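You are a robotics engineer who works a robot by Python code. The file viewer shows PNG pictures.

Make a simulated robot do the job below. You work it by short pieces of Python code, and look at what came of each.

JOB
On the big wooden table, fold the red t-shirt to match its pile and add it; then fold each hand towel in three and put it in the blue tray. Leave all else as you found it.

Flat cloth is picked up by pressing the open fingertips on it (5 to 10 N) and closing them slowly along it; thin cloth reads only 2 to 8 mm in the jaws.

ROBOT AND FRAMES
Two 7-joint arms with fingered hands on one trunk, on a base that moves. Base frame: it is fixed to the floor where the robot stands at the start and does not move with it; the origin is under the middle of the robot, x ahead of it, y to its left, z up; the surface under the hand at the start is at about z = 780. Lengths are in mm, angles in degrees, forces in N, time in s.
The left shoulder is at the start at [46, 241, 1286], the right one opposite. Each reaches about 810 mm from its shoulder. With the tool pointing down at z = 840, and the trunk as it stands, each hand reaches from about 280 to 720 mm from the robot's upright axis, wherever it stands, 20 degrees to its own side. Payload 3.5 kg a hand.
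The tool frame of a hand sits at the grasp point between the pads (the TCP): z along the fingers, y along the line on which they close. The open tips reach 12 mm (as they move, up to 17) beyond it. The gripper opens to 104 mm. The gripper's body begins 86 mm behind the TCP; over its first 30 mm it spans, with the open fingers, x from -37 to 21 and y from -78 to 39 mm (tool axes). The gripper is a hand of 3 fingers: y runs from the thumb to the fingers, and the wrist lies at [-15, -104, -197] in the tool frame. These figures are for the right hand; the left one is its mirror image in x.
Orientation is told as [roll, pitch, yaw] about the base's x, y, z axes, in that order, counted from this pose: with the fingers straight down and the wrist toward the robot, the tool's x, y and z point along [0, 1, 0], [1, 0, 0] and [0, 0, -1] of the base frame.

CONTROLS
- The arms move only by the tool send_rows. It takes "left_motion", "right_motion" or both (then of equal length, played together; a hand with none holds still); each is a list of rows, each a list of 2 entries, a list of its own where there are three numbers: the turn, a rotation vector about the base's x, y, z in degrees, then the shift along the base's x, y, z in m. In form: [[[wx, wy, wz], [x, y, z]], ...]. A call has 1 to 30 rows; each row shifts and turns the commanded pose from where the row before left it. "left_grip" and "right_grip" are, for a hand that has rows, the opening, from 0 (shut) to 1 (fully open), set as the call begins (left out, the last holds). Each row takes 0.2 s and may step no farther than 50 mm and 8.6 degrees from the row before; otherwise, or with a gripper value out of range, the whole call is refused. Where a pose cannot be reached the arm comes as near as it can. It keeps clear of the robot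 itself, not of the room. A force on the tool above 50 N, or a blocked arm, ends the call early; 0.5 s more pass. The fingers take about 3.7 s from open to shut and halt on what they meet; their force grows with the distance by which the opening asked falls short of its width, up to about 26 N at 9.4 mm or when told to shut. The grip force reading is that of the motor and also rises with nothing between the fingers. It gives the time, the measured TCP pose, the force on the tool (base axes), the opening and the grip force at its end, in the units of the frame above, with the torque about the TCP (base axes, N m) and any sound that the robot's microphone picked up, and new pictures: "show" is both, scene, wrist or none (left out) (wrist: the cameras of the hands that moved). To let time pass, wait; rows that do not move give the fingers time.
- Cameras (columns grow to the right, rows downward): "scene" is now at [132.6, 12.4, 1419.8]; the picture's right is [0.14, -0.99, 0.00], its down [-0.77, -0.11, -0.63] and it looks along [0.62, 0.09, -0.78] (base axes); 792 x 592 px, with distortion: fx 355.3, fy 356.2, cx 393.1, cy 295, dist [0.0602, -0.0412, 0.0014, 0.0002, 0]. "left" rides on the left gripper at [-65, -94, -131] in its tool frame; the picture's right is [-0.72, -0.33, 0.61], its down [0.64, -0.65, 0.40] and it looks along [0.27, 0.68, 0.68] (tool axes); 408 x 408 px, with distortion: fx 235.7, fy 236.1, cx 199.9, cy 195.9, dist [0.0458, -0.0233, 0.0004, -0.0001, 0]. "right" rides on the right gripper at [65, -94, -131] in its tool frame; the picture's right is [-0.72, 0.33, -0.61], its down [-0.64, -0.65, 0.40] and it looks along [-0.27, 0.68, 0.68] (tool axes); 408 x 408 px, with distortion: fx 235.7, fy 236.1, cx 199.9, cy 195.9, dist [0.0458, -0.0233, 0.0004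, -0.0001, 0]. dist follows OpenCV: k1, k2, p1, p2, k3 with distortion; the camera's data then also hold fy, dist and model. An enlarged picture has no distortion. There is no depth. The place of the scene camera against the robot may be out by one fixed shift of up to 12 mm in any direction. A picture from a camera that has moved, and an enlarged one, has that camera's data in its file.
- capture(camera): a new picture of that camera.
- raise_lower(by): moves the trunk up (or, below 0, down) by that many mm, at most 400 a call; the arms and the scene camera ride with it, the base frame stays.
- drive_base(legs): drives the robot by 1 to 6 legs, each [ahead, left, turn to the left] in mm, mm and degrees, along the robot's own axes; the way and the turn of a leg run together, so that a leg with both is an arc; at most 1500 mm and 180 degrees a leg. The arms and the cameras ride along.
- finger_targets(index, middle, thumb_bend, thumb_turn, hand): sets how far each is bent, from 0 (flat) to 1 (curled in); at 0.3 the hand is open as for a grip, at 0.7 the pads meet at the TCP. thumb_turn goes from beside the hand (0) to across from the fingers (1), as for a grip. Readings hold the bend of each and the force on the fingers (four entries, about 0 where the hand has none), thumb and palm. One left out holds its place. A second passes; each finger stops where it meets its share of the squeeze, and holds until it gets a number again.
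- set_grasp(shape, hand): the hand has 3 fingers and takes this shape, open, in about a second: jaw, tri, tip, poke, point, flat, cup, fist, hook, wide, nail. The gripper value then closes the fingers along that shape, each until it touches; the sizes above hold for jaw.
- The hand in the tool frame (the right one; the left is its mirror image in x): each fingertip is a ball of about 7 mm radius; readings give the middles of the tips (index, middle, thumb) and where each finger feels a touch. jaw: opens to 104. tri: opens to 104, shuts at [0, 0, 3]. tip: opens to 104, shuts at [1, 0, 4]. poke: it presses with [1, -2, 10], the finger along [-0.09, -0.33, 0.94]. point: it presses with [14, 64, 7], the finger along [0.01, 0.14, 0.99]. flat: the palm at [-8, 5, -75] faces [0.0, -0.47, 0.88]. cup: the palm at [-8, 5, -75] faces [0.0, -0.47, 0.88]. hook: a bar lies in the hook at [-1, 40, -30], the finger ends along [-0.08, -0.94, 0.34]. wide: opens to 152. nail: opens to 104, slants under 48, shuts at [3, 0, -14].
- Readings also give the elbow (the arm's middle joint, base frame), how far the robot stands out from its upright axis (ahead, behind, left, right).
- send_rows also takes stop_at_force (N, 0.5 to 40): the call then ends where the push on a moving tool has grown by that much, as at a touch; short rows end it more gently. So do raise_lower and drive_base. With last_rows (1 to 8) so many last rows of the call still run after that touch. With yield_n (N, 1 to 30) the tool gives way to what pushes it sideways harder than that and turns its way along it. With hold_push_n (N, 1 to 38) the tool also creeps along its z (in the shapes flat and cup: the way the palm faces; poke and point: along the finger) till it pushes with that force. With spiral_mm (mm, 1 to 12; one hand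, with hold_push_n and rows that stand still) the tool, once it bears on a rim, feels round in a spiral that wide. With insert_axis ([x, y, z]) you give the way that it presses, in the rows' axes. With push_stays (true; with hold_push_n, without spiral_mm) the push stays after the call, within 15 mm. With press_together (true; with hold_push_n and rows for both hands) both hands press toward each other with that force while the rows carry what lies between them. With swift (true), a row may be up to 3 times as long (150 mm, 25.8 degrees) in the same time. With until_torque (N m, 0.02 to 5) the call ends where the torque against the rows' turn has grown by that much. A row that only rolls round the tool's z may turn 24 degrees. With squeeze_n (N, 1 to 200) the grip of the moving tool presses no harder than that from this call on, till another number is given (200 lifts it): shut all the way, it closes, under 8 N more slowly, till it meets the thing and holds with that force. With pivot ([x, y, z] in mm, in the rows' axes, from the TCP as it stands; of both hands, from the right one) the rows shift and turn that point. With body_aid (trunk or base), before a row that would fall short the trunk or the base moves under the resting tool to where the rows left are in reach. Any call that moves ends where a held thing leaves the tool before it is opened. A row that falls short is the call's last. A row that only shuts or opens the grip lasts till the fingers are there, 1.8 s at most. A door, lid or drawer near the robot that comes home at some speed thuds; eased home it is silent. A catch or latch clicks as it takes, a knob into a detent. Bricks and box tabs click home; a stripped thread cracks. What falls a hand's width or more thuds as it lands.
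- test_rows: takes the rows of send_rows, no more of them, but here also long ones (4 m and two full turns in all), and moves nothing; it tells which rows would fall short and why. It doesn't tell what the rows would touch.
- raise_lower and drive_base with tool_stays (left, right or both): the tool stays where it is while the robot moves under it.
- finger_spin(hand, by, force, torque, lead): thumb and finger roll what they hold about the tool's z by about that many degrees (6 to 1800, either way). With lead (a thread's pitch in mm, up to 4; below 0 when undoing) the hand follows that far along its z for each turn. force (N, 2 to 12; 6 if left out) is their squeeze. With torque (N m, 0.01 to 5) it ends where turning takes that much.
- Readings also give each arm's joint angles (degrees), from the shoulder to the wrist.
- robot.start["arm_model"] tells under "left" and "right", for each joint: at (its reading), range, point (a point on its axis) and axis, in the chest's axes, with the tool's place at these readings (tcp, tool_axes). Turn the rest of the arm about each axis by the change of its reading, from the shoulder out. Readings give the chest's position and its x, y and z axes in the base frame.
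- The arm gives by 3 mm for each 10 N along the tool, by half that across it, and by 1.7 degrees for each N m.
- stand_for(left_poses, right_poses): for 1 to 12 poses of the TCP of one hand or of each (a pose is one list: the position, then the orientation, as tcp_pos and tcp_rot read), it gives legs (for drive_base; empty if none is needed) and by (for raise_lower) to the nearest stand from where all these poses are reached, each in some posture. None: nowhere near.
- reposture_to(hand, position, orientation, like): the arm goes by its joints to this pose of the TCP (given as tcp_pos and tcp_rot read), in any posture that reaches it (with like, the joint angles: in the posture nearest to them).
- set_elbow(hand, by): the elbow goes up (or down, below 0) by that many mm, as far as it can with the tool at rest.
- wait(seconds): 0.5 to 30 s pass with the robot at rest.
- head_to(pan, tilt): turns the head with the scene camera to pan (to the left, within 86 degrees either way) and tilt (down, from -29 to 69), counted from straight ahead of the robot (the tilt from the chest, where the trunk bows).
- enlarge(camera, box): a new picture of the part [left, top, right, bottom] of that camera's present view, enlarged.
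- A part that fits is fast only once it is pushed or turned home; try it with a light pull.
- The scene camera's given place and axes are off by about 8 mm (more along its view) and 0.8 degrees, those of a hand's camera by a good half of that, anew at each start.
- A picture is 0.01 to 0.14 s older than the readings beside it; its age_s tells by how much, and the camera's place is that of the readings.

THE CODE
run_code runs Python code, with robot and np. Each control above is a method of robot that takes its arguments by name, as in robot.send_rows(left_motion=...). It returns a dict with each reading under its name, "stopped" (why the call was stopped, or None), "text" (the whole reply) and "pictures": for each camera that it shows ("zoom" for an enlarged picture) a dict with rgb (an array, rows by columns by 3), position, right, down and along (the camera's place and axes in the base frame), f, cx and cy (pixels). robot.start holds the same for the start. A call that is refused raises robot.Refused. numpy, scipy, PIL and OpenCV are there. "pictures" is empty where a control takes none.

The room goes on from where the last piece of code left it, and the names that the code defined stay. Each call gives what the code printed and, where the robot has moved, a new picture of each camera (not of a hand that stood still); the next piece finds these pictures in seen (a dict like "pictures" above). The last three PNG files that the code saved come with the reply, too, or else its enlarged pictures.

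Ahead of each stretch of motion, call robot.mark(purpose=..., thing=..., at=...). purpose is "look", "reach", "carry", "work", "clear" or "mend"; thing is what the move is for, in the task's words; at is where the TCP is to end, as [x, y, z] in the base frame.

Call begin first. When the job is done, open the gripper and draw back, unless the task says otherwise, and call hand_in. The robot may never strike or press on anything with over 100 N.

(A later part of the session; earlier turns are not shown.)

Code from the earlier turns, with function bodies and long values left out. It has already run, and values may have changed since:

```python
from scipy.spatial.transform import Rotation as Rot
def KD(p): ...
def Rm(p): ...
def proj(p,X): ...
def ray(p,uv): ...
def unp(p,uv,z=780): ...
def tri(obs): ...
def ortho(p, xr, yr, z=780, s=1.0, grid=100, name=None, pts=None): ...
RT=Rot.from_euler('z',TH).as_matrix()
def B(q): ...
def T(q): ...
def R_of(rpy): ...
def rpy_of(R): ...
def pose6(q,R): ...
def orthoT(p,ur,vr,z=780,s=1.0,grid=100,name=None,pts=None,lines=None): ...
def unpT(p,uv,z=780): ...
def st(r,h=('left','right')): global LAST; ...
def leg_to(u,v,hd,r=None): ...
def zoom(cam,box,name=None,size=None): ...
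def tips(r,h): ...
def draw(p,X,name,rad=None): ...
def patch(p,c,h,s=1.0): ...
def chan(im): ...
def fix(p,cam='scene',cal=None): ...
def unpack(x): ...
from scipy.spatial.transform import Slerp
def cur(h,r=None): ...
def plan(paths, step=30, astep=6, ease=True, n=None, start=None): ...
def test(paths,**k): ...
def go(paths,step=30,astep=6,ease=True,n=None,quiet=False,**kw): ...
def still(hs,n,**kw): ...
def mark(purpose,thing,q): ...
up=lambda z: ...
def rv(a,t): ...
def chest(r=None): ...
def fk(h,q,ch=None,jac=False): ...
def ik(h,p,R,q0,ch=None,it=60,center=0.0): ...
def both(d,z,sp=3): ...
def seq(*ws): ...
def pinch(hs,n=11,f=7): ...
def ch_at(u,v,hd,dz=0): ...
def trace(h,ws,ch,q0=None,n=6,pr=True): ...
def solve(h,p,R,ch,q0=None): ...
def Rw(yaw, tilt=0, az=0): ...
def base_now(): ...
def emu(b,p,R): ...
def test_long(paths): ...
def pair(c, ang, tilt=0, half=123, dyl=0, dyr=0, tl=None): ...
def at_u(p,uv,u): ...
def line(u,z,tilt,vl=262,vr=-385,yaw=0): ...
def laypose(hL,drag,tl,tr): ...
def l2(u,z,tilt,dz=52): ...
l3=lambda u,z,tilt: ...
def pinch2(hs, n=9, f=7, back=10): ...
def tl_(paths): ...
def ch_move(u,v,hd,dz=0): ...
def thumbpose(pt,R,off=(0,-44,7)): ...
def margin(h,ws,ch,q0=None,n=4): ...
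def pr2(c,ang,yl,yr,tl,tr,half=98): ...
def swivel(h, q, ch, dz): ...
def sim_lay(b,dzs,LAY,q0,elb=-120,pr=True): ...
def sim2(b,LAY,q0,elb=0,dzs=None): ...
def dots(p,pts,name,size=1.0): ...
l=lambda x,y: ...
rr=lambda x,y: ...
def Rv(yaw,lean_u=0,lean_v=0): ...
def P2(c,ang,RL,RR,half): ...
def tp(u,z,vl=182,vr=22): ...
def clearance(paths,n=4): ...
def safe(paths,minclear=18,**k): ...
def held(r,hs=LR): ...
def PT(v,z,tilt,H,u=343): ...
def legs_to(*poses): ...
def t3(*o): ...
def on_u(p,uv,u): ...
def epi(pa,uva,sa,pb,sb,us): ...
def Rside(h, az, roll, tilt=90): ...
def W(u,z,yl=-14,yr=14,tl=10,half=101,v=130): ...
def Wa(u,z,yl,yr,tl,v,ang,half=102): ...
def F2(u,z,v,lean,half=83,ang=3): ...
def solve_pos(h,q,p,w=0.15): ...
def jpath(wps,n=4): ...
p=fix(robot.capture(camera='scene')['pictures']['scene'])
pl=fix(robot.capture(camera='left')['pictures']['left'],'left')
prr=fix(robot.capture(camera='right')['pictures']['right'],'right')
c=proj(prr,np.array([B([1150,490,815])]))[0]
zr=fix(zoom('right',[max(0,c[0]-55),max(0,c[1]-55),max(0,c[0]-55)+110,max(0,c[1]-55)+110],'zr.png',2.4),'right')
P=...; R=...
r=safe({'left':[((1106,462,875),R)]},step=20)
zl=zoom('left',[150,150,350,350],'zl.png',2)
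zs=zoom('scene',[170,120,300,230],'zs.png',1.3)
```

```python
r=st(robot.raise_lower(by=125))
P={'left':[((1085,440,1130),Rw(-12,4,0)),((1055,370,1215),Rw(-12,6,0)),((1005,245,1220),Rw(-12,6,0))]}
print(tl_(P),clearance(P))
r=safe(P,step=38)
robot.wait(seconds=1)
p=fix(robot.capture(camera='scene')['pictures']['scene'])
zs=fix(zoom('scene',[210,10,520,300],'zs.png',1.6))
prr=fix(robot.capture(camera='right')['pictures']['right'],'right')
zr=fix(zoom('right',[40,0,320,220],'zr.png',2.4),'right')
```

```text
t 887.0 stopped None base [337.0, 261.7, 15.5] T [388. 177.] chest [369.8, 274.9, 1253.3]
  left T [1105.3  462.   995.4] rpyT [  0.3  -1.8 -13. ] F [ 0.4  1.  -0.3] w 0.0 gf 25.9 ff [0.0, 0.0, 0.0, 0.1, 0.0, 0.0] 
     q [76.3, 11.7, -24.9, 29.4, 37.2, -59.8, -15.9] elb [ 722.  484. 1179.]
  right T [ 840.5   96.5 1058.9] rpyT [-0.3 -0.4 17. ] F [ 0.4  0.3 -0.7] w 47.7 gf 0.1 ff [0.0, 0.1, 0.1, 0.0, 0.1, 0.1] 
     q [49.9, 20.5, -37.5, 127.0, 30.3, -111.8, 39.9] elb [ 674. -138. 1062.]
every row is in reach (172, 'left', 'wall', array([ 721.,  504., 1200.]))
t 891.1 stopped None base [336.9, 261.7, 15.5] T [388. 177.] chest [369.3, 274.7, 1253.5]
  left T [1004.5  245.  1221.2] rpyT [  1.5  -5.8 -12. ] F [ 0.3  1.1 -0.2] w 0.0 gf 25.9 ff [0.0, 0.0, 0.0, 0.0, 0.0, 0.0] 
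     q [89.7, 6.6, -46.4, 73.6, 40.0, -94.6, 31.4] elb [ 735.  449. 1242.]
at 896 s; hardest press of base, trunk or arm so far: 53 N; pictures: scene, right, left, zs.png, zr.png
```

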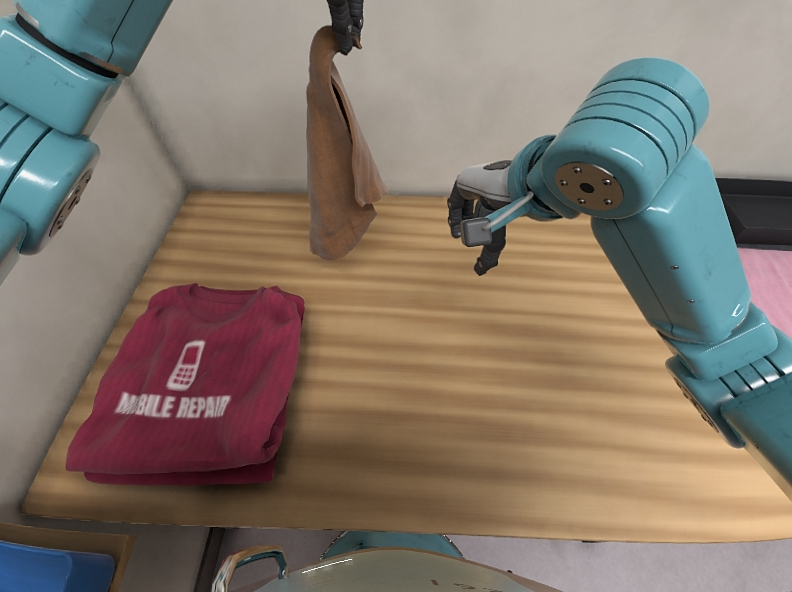

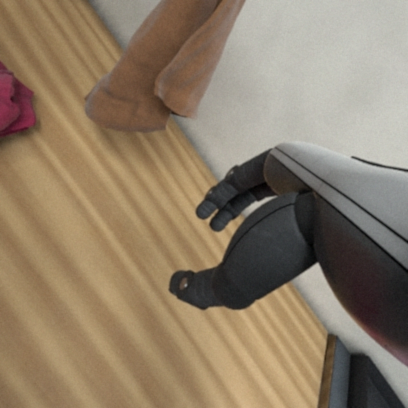

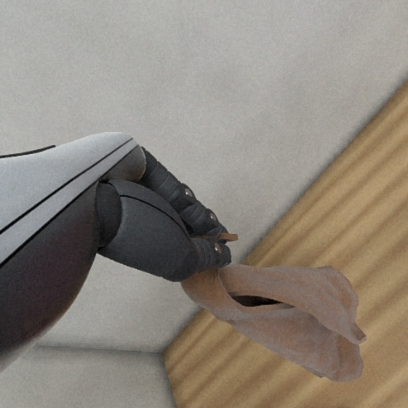

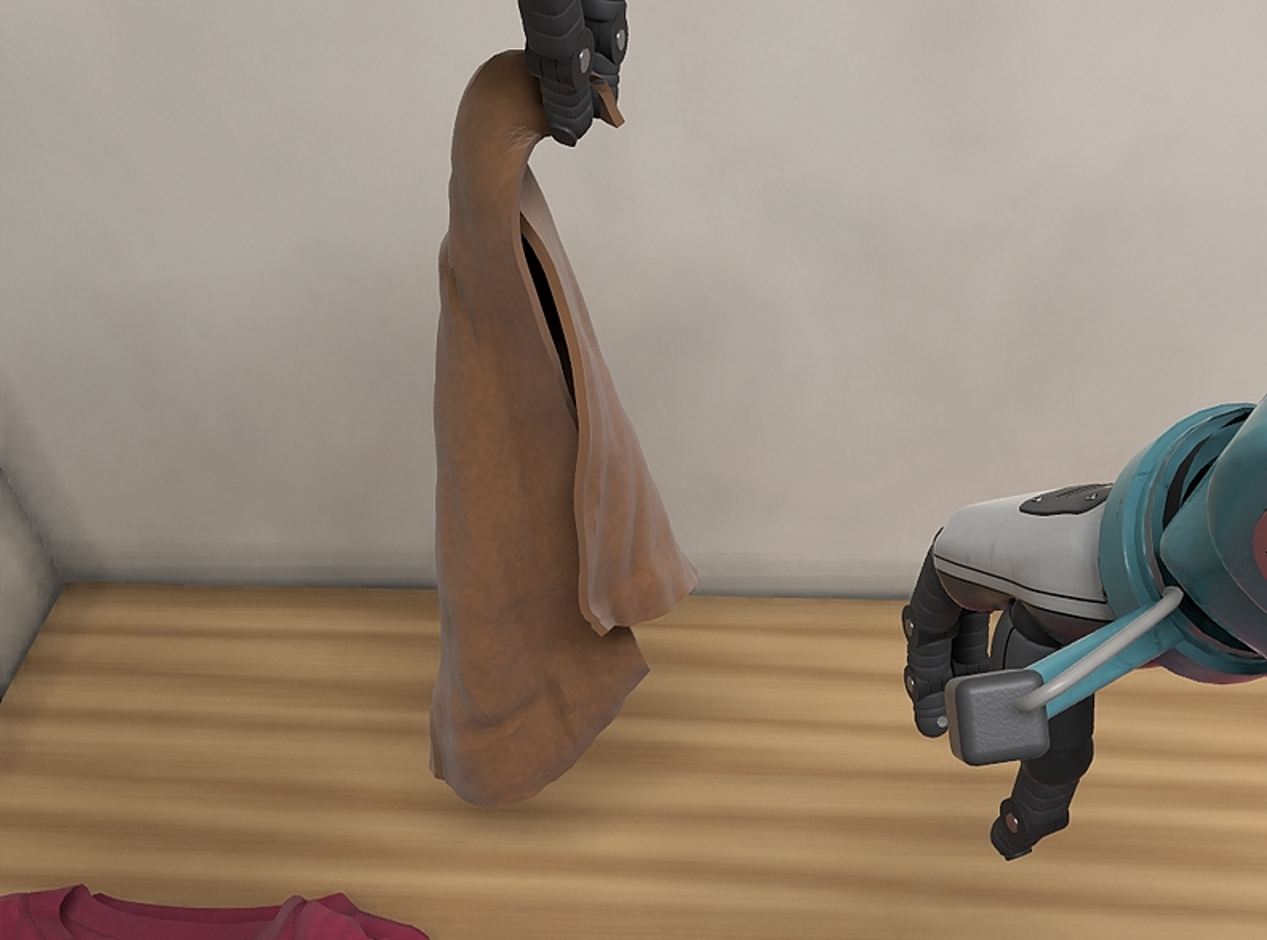

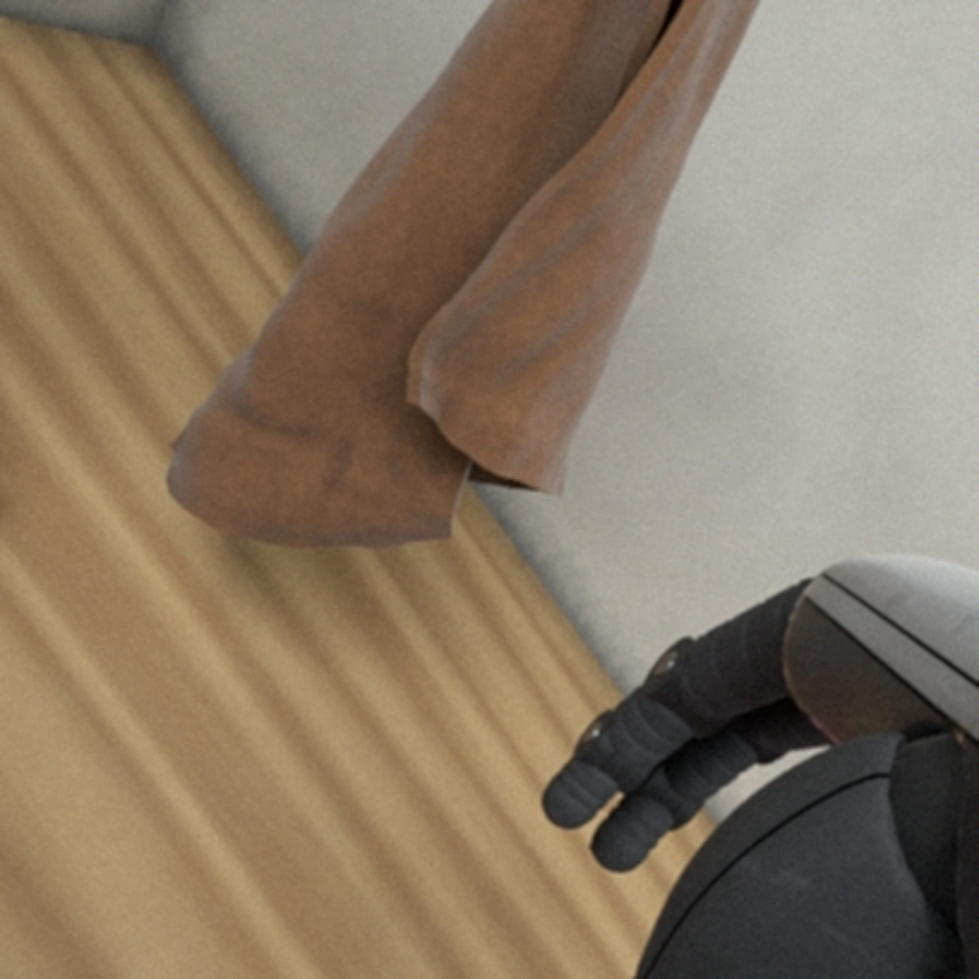

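```python
zs=fix(zoom('scene',[300,140,420,270],'zs.png',1.5))
zr=fix(zoom('right',[80,30,220,150],'zr.png',2.4),'right')
zl=fix(zoom('left',[255,245,395,390],'zl.png',2.4),'left')
```

```text
at 900 s; hardest press of base, trunk or arm so far: 53 N; pictures: zs.png, zr.png, zl.png
```

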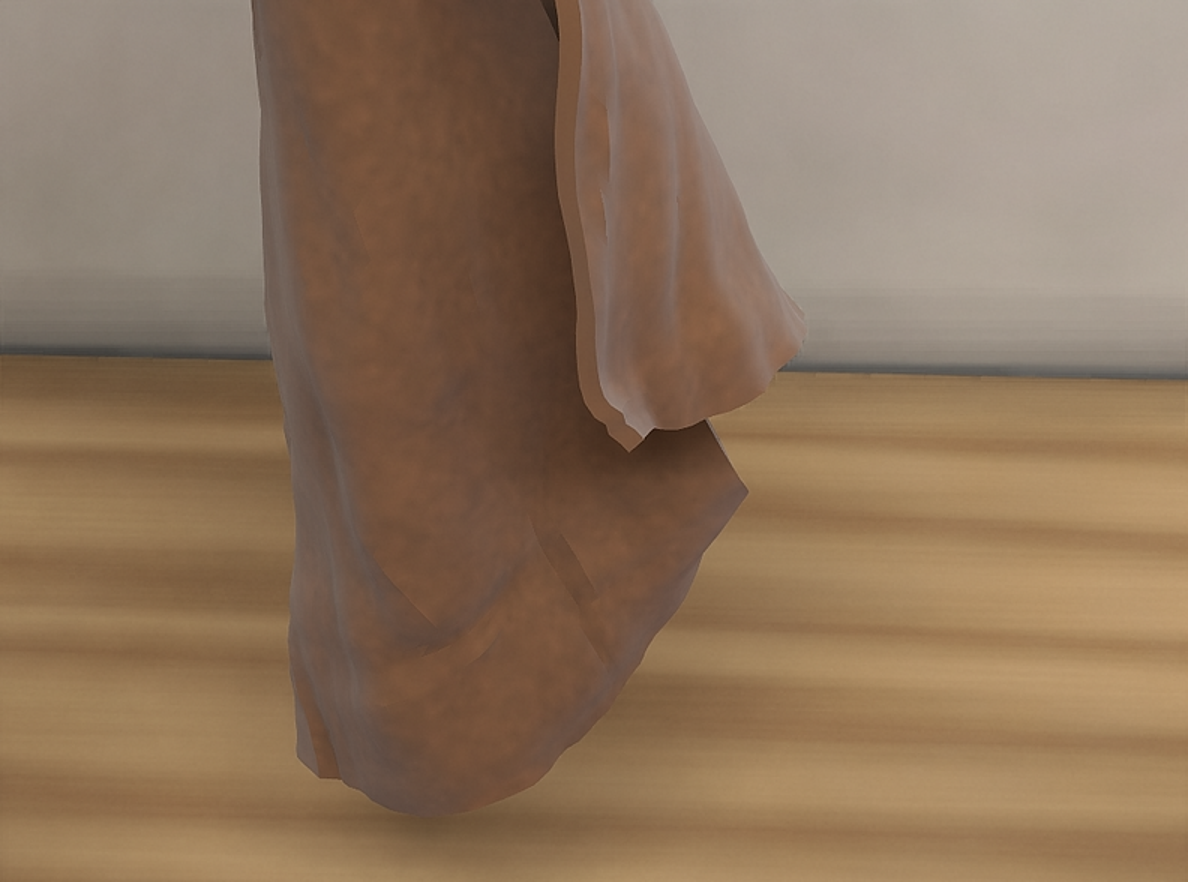

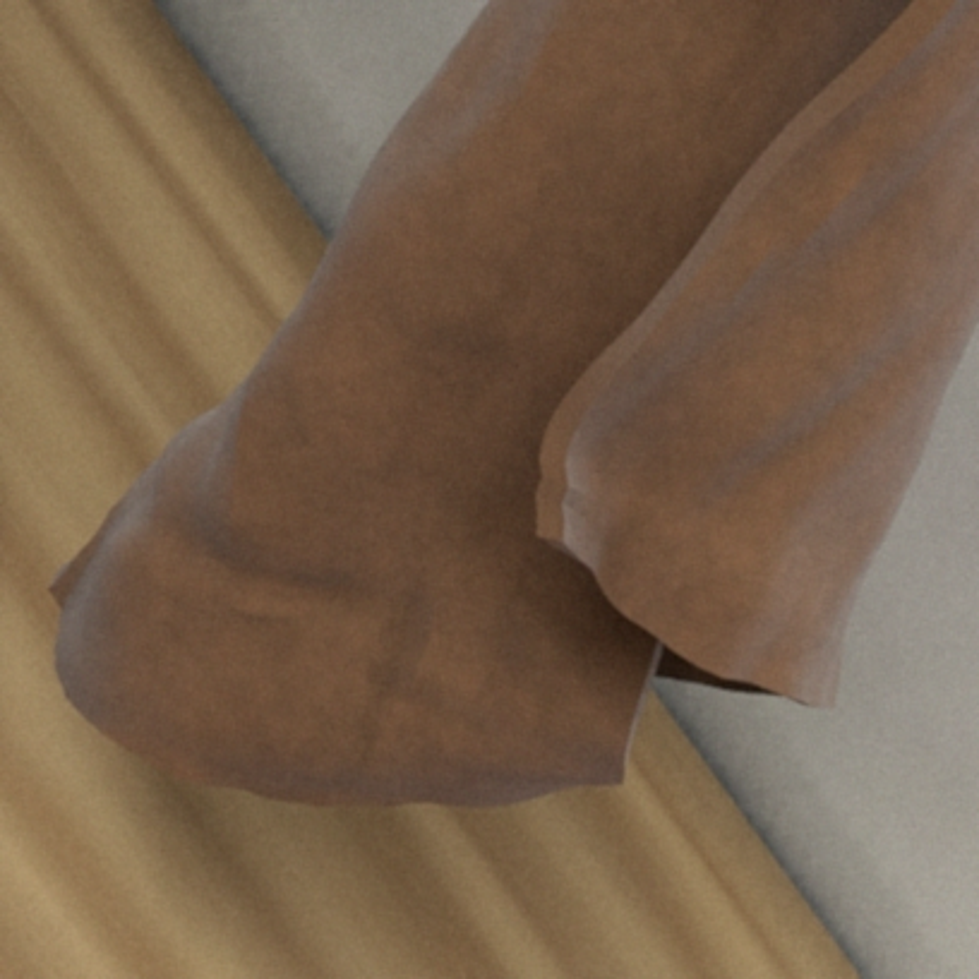

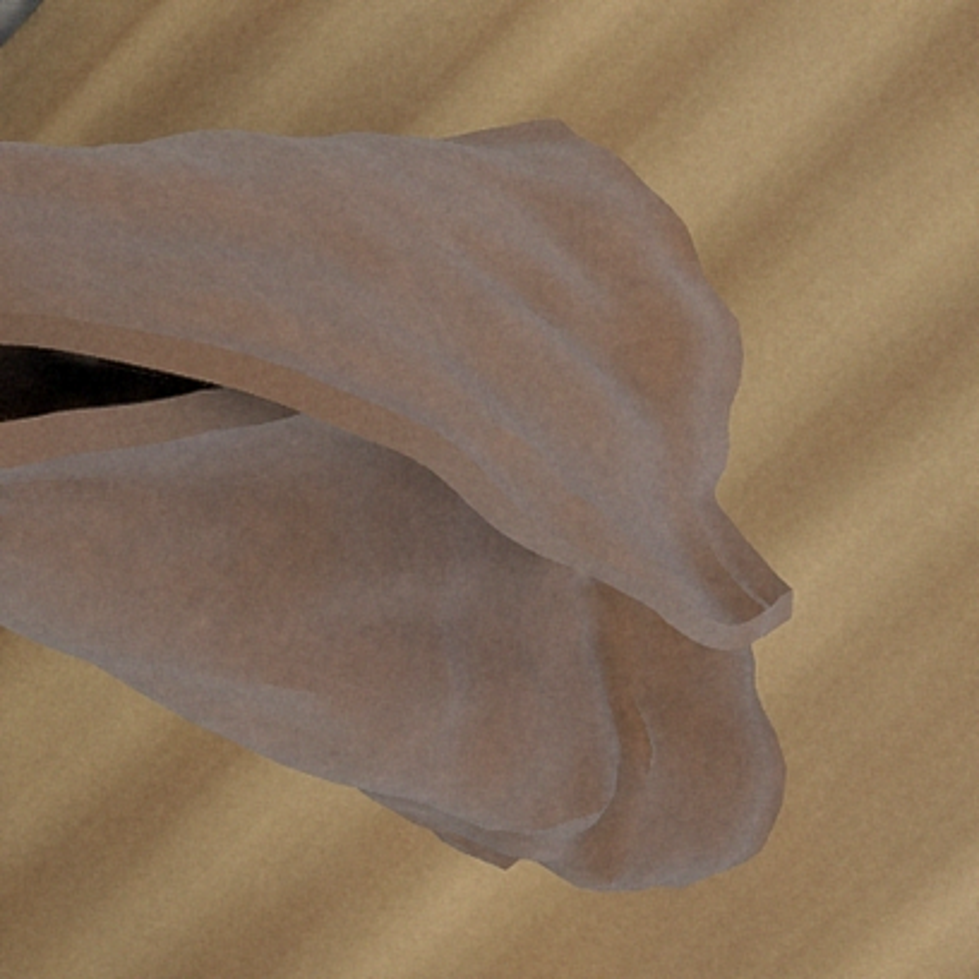

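```python
print('corner',t3((zs,(637,442),1.5),(zr,(550,540),2.4),(zl,(792,603),2.4)))
print('knee',t3((zs,(595,400),1.5),(zr,(553,450),2.4),(zl,(735,640),2.4)))
print('fold',t3((zs,(805,335),1.5),(zr,(833,707),2.4),(zl,(560,122),2.4)))
print('bot',t3((zs,(690,428),1.5),(zr,(640,628),2.4),(zl,(740,360),2.4)))
print('long',t3((zs,(748,492),1.5),(zr,(623,783),2.4)))
print('diag',t3((zs,(320,777),1.5),(zr,(52,590),2.4),(zl,(507,867),2.4)))
for uv in [(580,290),(565,160)]:
    print(uv,epi(zs,uv,1.5,zr,2.4,(950,960,970,980,990)))
```

```text
corner (array([ 947.,  233., 1030.]), [[np.float64(-0.2), np.float64(1.8)], [np.float64(0.6), np.float64(-1.4)], [np.float64(0.2), np.float64(-1.1)]])
knee (array([ 946.,  241., 1041.]), [[np.float64(0.1), np.float64(2.9)], [np.float64(0.5), np.float64(-2.6)], [np.float64(0.1), np.float64(-2.1)]])
fold (array([1022.,  200., 1003.]), [[np.float64(-1.6), np.float64(-8.5)], [np.float64(-3.4), np.float64(3.8)], [np.float64(1.8), np.float64(0.6)]])
bot (array([ 973.,  219., 1014.]), [[np.float64(13.0), np.float64(-4.4)], [np.float64(4.3), np.float64(6.5)], [np.float64(-8.7), np.float64(17.4)]])
long (array([994., 213., 974.]), [[np.float64(-0.3), np.float64(1.5)], [np.float64(1.1), np.float64(-0.4)]])
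diag (array([971., 329., 893.]), [[np.float64(-3.1), np.float64(-1.0)], [np.float64(1.2), np.float64(1.2)], [np.float64(1.5), np.float64(0.1)]])
(580, 290) [([950.0, 243.0, 1067.0], [655.0, 302.0]), ([960.0, 244.0, 1059.0], [662.0, 333.0]), ([970.0, 246.0, 1052.0], [668.0, 360.0]), ([980.0, 247.0, 1044.0], [673.0, 386.0]), ([990.0, 248.0, 1036.0], [678.0, 409.0])]
(565, 160) [([950.0, 243.0, 1097.0], [776.0, 120.0]), ([960.0, 245.0, 1090.0], [780.0, 158.0]), ([970.0, 246.0, 1083.0], [783.0, 193.0]), ([980.0, 248.0, 1076.0], [786.0, 225.0]), ([990.0, 249.0, 1069.0], [789.0, 253.0])]
at 900 s; hardest press of base, trunk or arm so far: 53 N; pictures: none, as the robot has not moved
```

```python
g=np.array([959,159,1042.]); RG=Rside('right',2,65,77); zg=T(RG[:,2]); print(np.round(RT.T@RG,2))
pL,RL0=cur('left'); RL1=Rot.from_euler('z',20,degrees=True).as_matrix()@RL0
P={'left':[((995,185,1225),RL1)],'right':[(g-zg*70,RG)]}
print(tl_({'left':P['left']*2,'right':P['right']+[(g,RG)]}),clearance(P)); trace('right',P['right']+[(g,RG)],chest(),n=12)
mark('reach','brown hand towel corner',g)
r=safe(P,step=40,astep=8,right_grip=0.35)
robot.wait(seconds=0.6)
p=fix(robot.capture(camera='scene')['pictures']['scene'])
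c=proj(p,np.array([B(g)]))[0]; print(c)
zs=fix(zoom('scene',[c[0]-70,c[1]-60,c[0]+70,c[1]+45],'zs.png',1.4))
prr=fix(robot.capture(camera='right')['pictures']['right'],'right')
c=proj(prr,np.array([B(g)]))[0]; print(c)
zr=fix(zoom('right',[c[0]-85,c[1]-100,c[0]+85,c[1]+70],'zr.png',2.4),'right')
zl=fix(zoom('left',[255,245,405,395],'zl.png',2.4),'left')
```

```text
[[ 0.19  0.13  0.97]
 [ 0.43 -0.9   0.03]
 [ 0.88  0.41 -0.22]]
every row is in reach (124, 'right', 'table', array([554., -66., 967.]))
    right [ 891.  157. 1058.] err 0 q [ 21.  -7. -55.  97. -84. -90. 131.] elb [547.   5. 971.]
    right [ 959.  159. 1042.] err 0 q [ 28. -10. -49.  82. -81. -84. 138.] elb [582.  21. 989.]
t 903.5 stopped None base [336.9, 261.7, 15.5] T [388. 177.] chest [369.7, 274.6, 1252.7]
  left T [ 995.1  185.8 1225.5] rpyT [ 1.5 -5.8  8. ] F [1.  0.6 0.2] w 0.0 gf 25.5 ff [0.1, 0.0, 0.0, 0.0, 0.0, 0.1] 
     q [101.1, -3.5, -63.4, 62.2, 41.5, -98.0, 58.2] elb [ 731.  390. 1294.]
  right T [ 890.3  155.9 1058.4] rpyT [ 76.  -24.1 -82.1] F [-0.1 -0.6 -2. ] w 35.3 gf 0.1 ff [0.1, 0.0, 0.1, 0.0, 0.0, 0.0] 
     q [28.5, -2.2, -62.7, 97.5, -77.0, -99.3, 132.4] elb [580. -15. 980.]
[417.42899246 194.37176359]
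[152.2117609  265.36211961]
at 904 s; hardest press of base, trunk or arm so far: 53 N; pictures: scene, right, left, zs.png, zr.png, zl.png
```

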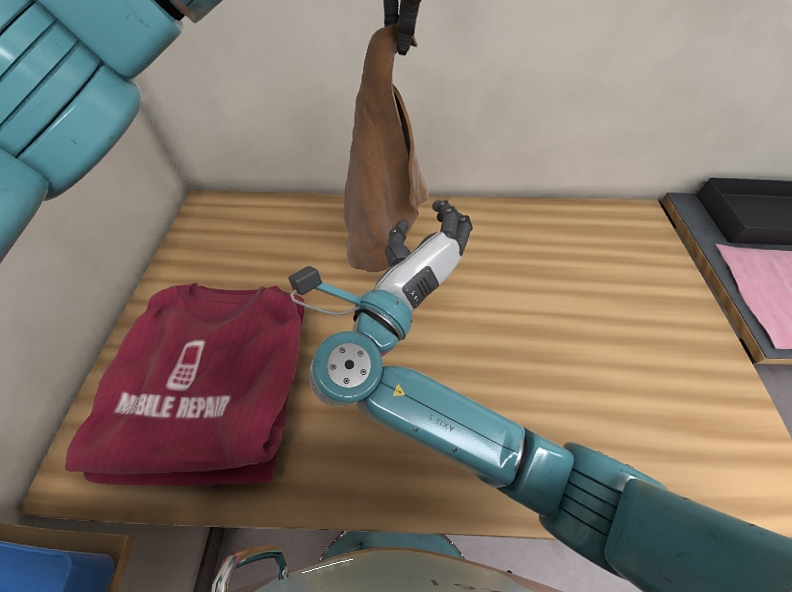

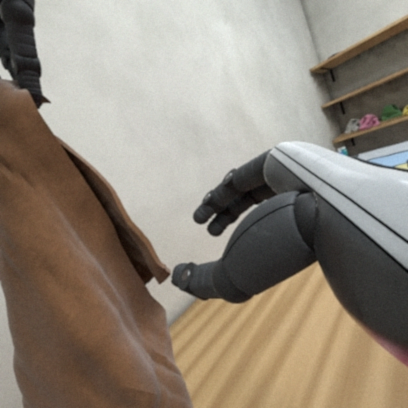

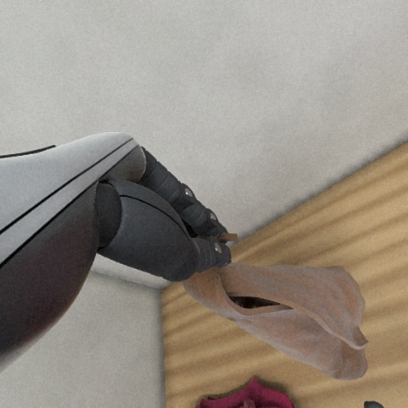

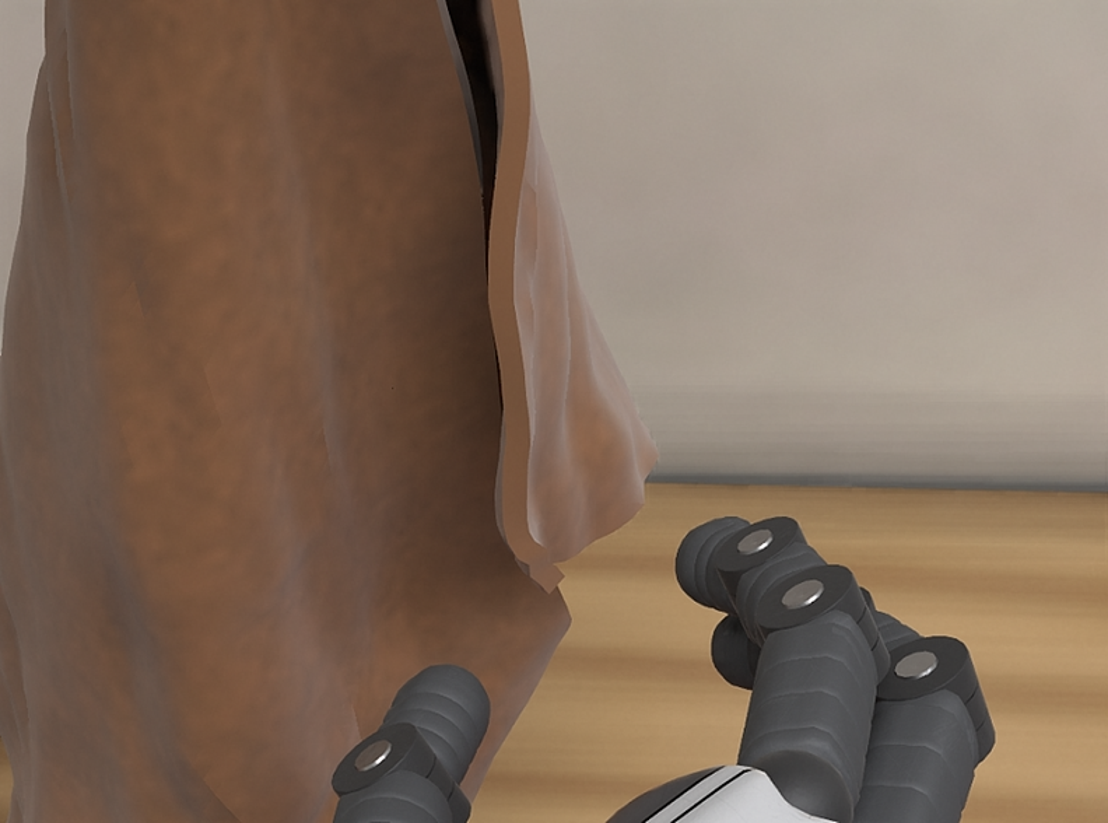

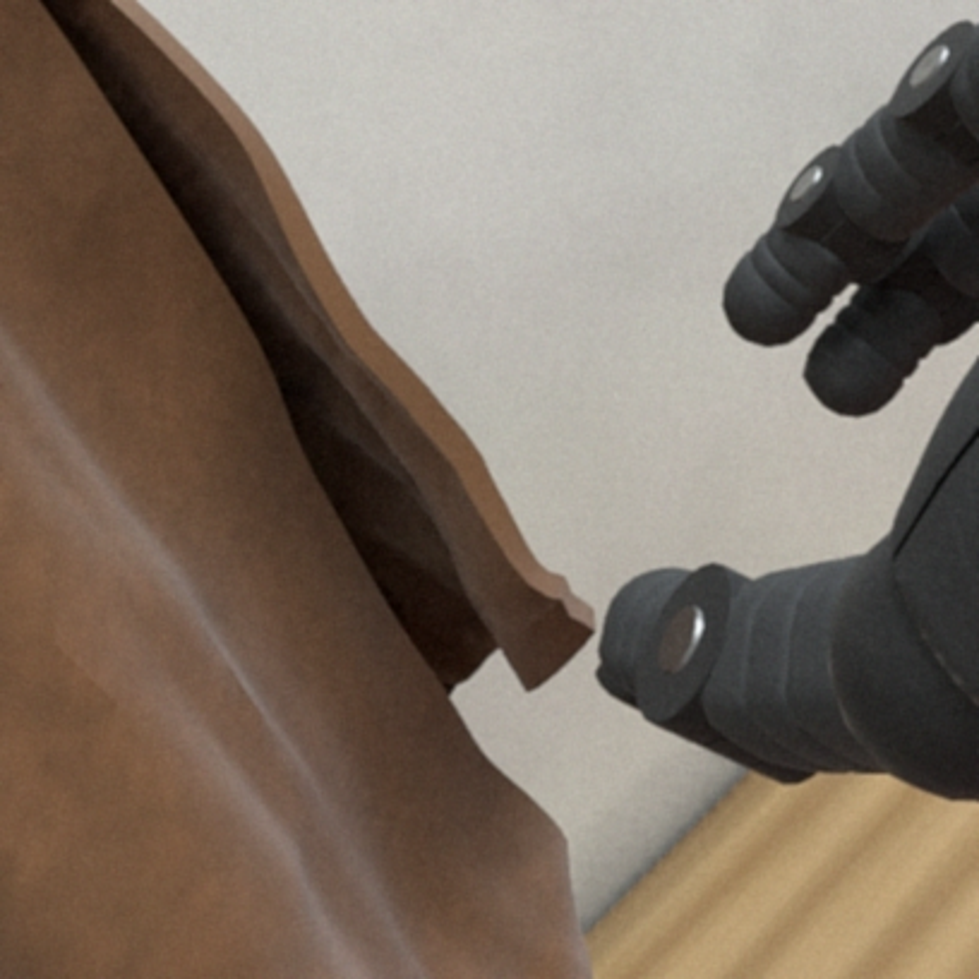

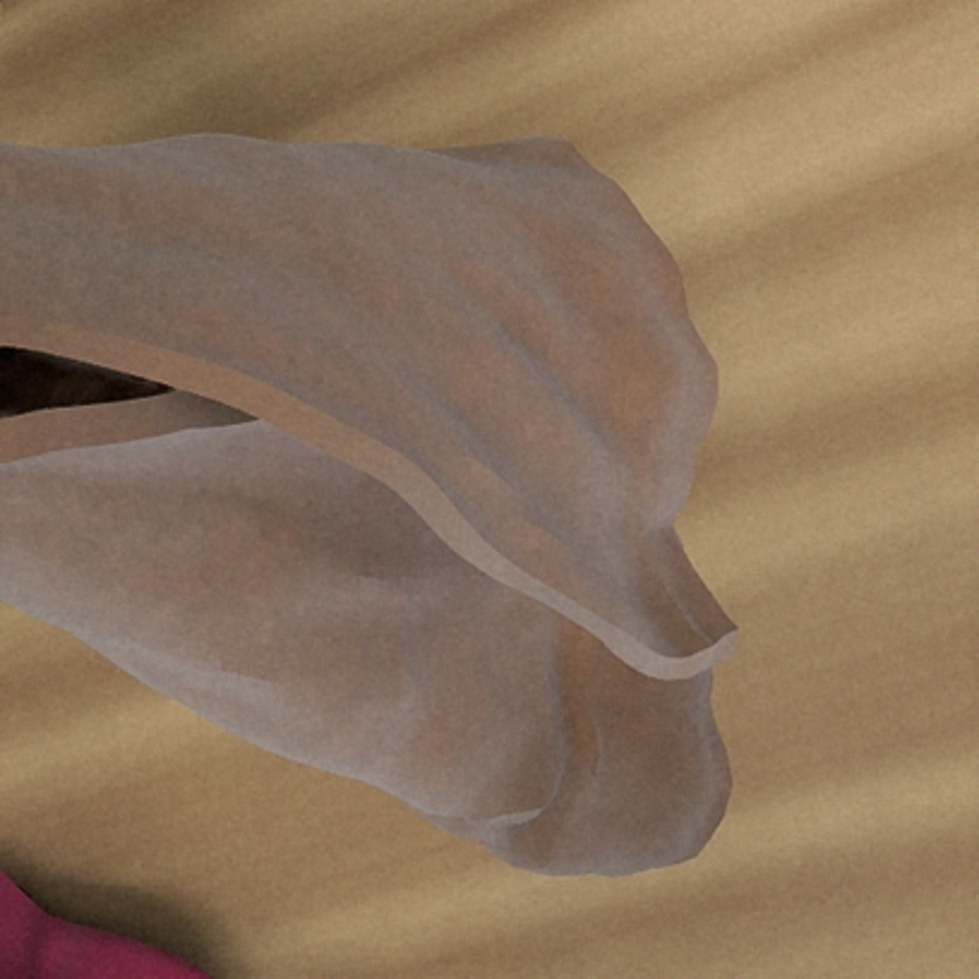

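```python
print('corner',t3((zs,(557,583),1.4),(zr,(594,622),2.4),(zl,(736,640),2.4)))
print('knee',t3((zs,(513,535),1.4),(zr,(530,575),2.4),(zl,(665,668),2.4)))
print('bot',t3((zr,(528,690),2.4),(zl,(675,528),2.4)))
print('hem',t3((zs,(512,410),1.4),(zr,(465,455),2.4),(zl,(490,565),2.4)))
for uv in [(510,600),(495,570)]:
    print(uv,epi(zr,uv,2.4,zs,1.4,(945,955,965,975)))
```

```text
corner (array([ 937.,  159., 1035.]), [[np.float64(0.1), np.float64(-1.7)], [np.float64(-3.9), np.float64(1.8)], [np.float64(5.9), np.float64(2.3)]])
knee (array([ 935.,  167., 1048.]), [[np.float64(1.0), np.float64(-1.9)], [np.float64(-5.2), np.float64(2.3)], [np.float64(6.6), np.float64(2.9)]])
bot (array([ 955.,  162., 1025.]), [[np.float64(0.6), np.float64(-0.1)], [np.float64(-0.6), np.float64(-0.1)]])
hem (array([ 946.,  170., 1068.]), [[np.float64(-7.1), np.float64(-7.2)], [np.float64(-23.9), np.float64(5.0)], [np.float64(35.6), np.float64(9.4)]])
(510, 600) [([945.0, 164.0, 1042.0], [530.0, 519.0]), ([955.0, 159.0, 1039.0], [558.0, 499.0]), ([965.0, 153.0, 1035.0], [586.0, 479.0]), ([975.0, 148.0, 1032.0], [613.0, 460.0])]
(495, 570) [([945.0, 165.0, 1048.0], [530.0, 496.0]), ([955.0, 159.0, 1044.0], [558.0, 475.0]), ([965.0, 154.0, 1041.0], [586.0, 454.0]), ([975.0, 148.0, 1038.0], [613.0, 434.0])]
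at 904 s; hardest press of base, trunk or arm so far: 53 N; pictures: none, as the robot has not moved
```

```python
g=np.array([952,164,1046.])
r=safe({'right':[(g,RG)]},step=22)
zr=fix(zoom('right',[110,160,280,330],'zr0.png',2),'right')
r=still(['right'],8,right_grip=0)
print(r['right_fingertips'])
zr=fix(zoom('right',[110,160,280,330],'zr.png',2),'right')
```

```text
t 905.9 stopped None base [336.9, 261.7, 15.5] T [388. 177.] chest [369.5, 274.6, 1253.0]
  right T [ 951.9  164.3 1045.9] rpyT [ 75.5 -24.2 -82. ] F [ 1.1 -1.1 -1.5] w 35.3 gf 0.0 ff [0.1, 0.0, 0.0, 0.1, 0.0, 0.1] 
     q [42.6, -1.7, -68.5, 82.9, -61.5, -102.1, 143.0] elb [ 641.  -14. 1018.]
t 909.2 stopped None base [336.9, 261.7, 15.5] T [388. 177.] chest [369.4, 274.6, 1253.0]
  right T [ 951.8  164.1 1046. ] rpyT [ 75.5 -24.2 -81.9] F [ 1.  -1.3 -1.7] w 0.0 gf 26.1 ff [0.0, 0.1, 0.1, 0.1, 0.0, 0.1] 
     q [42.5, -1.7, -68.5, 83.0, -61.5, -102.1, 142.9] elb [ 641.  -15. 1018.]
[[6.8, 2.5, 3.8], [-12.1, -1.0, 3.1], [1.0, -9.4, 3.2]]
at 909 s; hardest press of base, trunk or arm so far: 53 N; pictures: scene, right, zr0.png, zr.png
```

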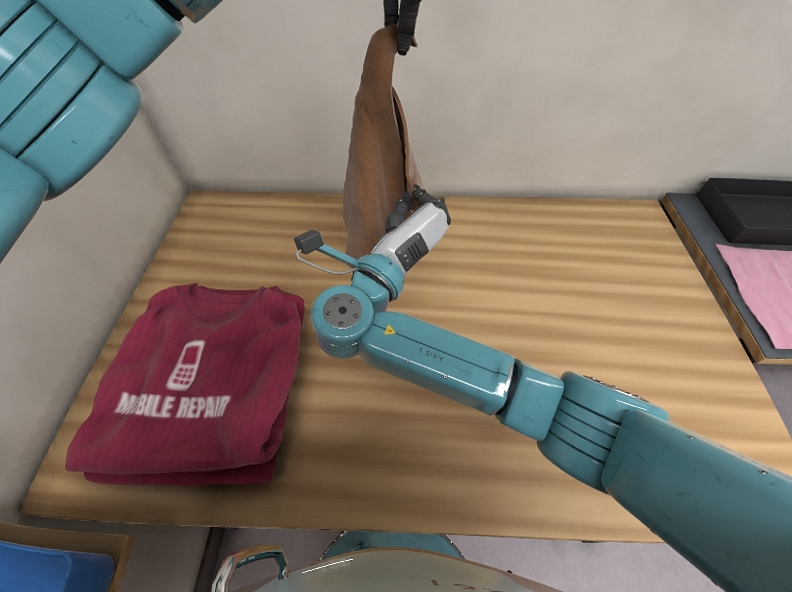

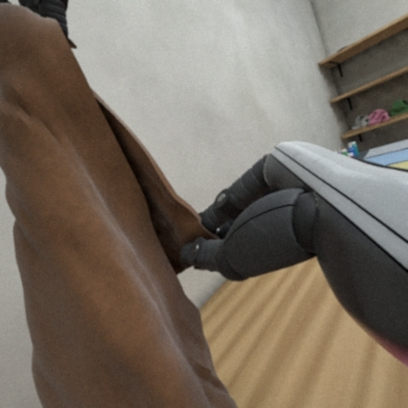

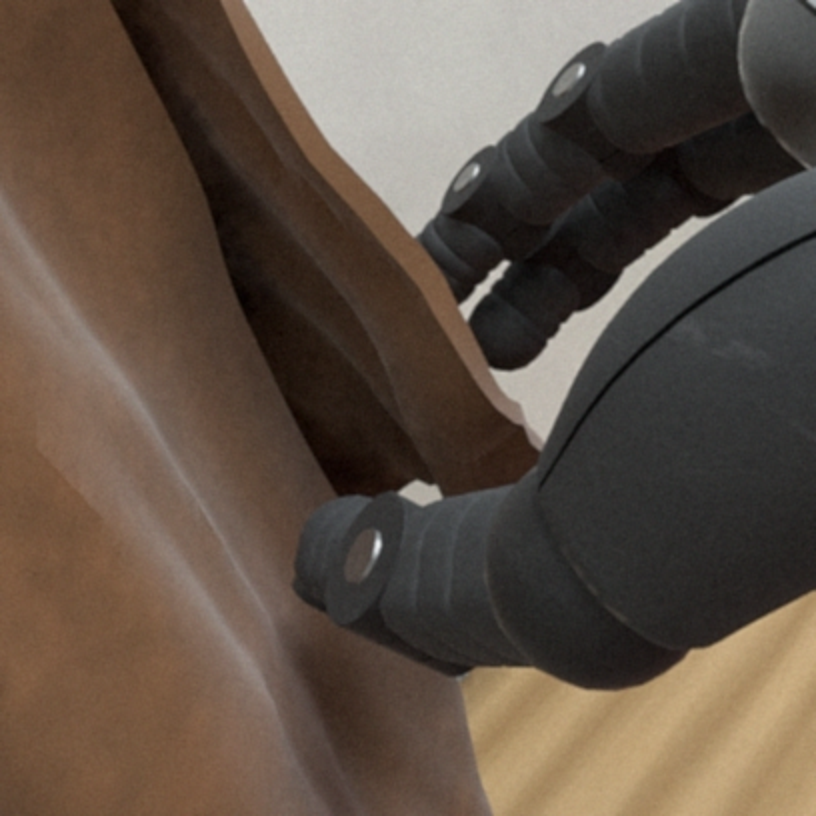

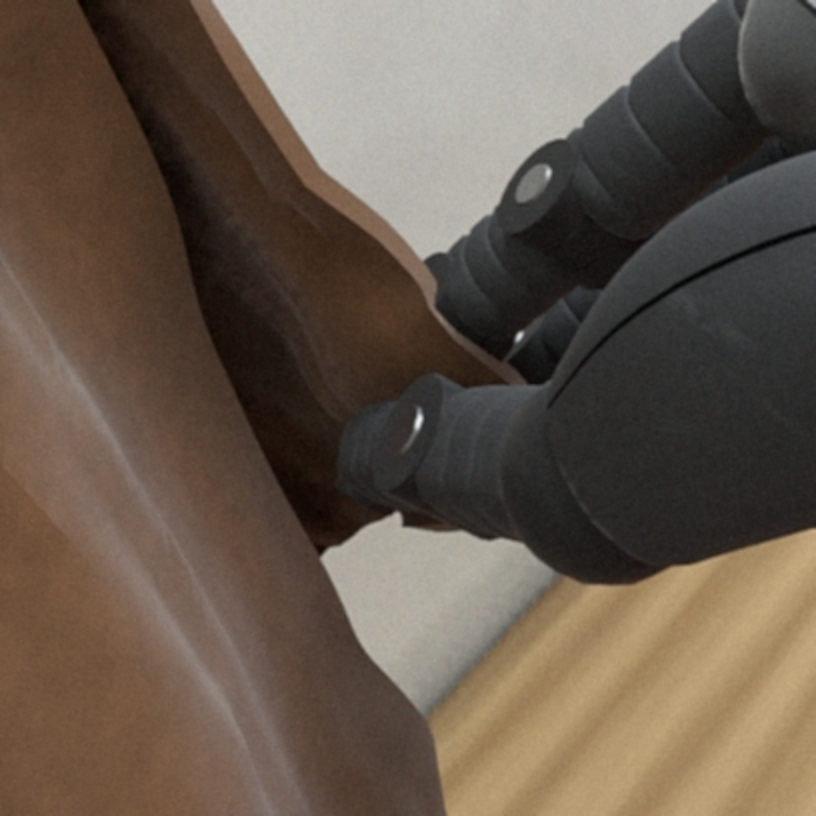

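```python
mark('work','brown hand towel',(960,45,1195))
RRf=Rw(14,12,0); sl=Slerp([0,1],Rot.from_matrix([RG,RRf]))
P={'left':[((990,200,1220),Rw(-8,6,0)),((978,215,1205),Rw(-25,7,0)),((965,218,1190),Rw(-40,8,0))],
   'right':[((940,105,1080),sl(.35).as_matrix()),((950,58,1138),sl(.7).as_matrix()),((960,45,1195),RRf)]}
print([round(np.linalg.norm(np.array(a[0])-np.array(b[0]))) for a,b in zip(P['left'],P['right'])])
print(tl_(P),clearance(P))
r=safe(P,step=30,astep=7)
zs=fix(zoom('scene',[280,20,620,290],'zs.png',1.5))
zl=fix(zoom('left',[150,130,380,360],'zl.png',2),'left')
```

```text
[176, 173, 173]
every row is in reach (167, 'right', 'table', array([ 634.,  -78., 1010.]))
t 913.0 stopped None base [336.9, 261.7, 15.5] T [388. 177.] chest [369.3, 274.5, 1253.6]
  left T [ 965.   216.8 1190.6] rpyT [  4.9  -6.3 -40.5] F [-0.1 -3.3  0.4] w 0.0 gf 25.7 ff [0.0, 0.1, 0.0, 0.0, 0.0, 0.0] 
     q [90.7, 16.8, -58.4, 84.0, 63.1, -79.6, 16.4] elb [ 726.  498. 1243.]
  right T [ 960.    45.9 1195.2] rpyT [ -3.1 -11.5  15. ] F [ 0.8  3.3 -0.9] w 0.0 gf 26.9 ff [0.0, 0.0, 0.0, 0.0, 0.0, 0.0] 
     q [82.7, 34.7, -50.2, 106.1, 48.9, -92.1, 40.4] elb [ 716. -201. 1213.]
at 915 s; hardest press of base, trunk or arm so far: 53 N; pictures: scene, right, left, zs.png, zl.png
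```

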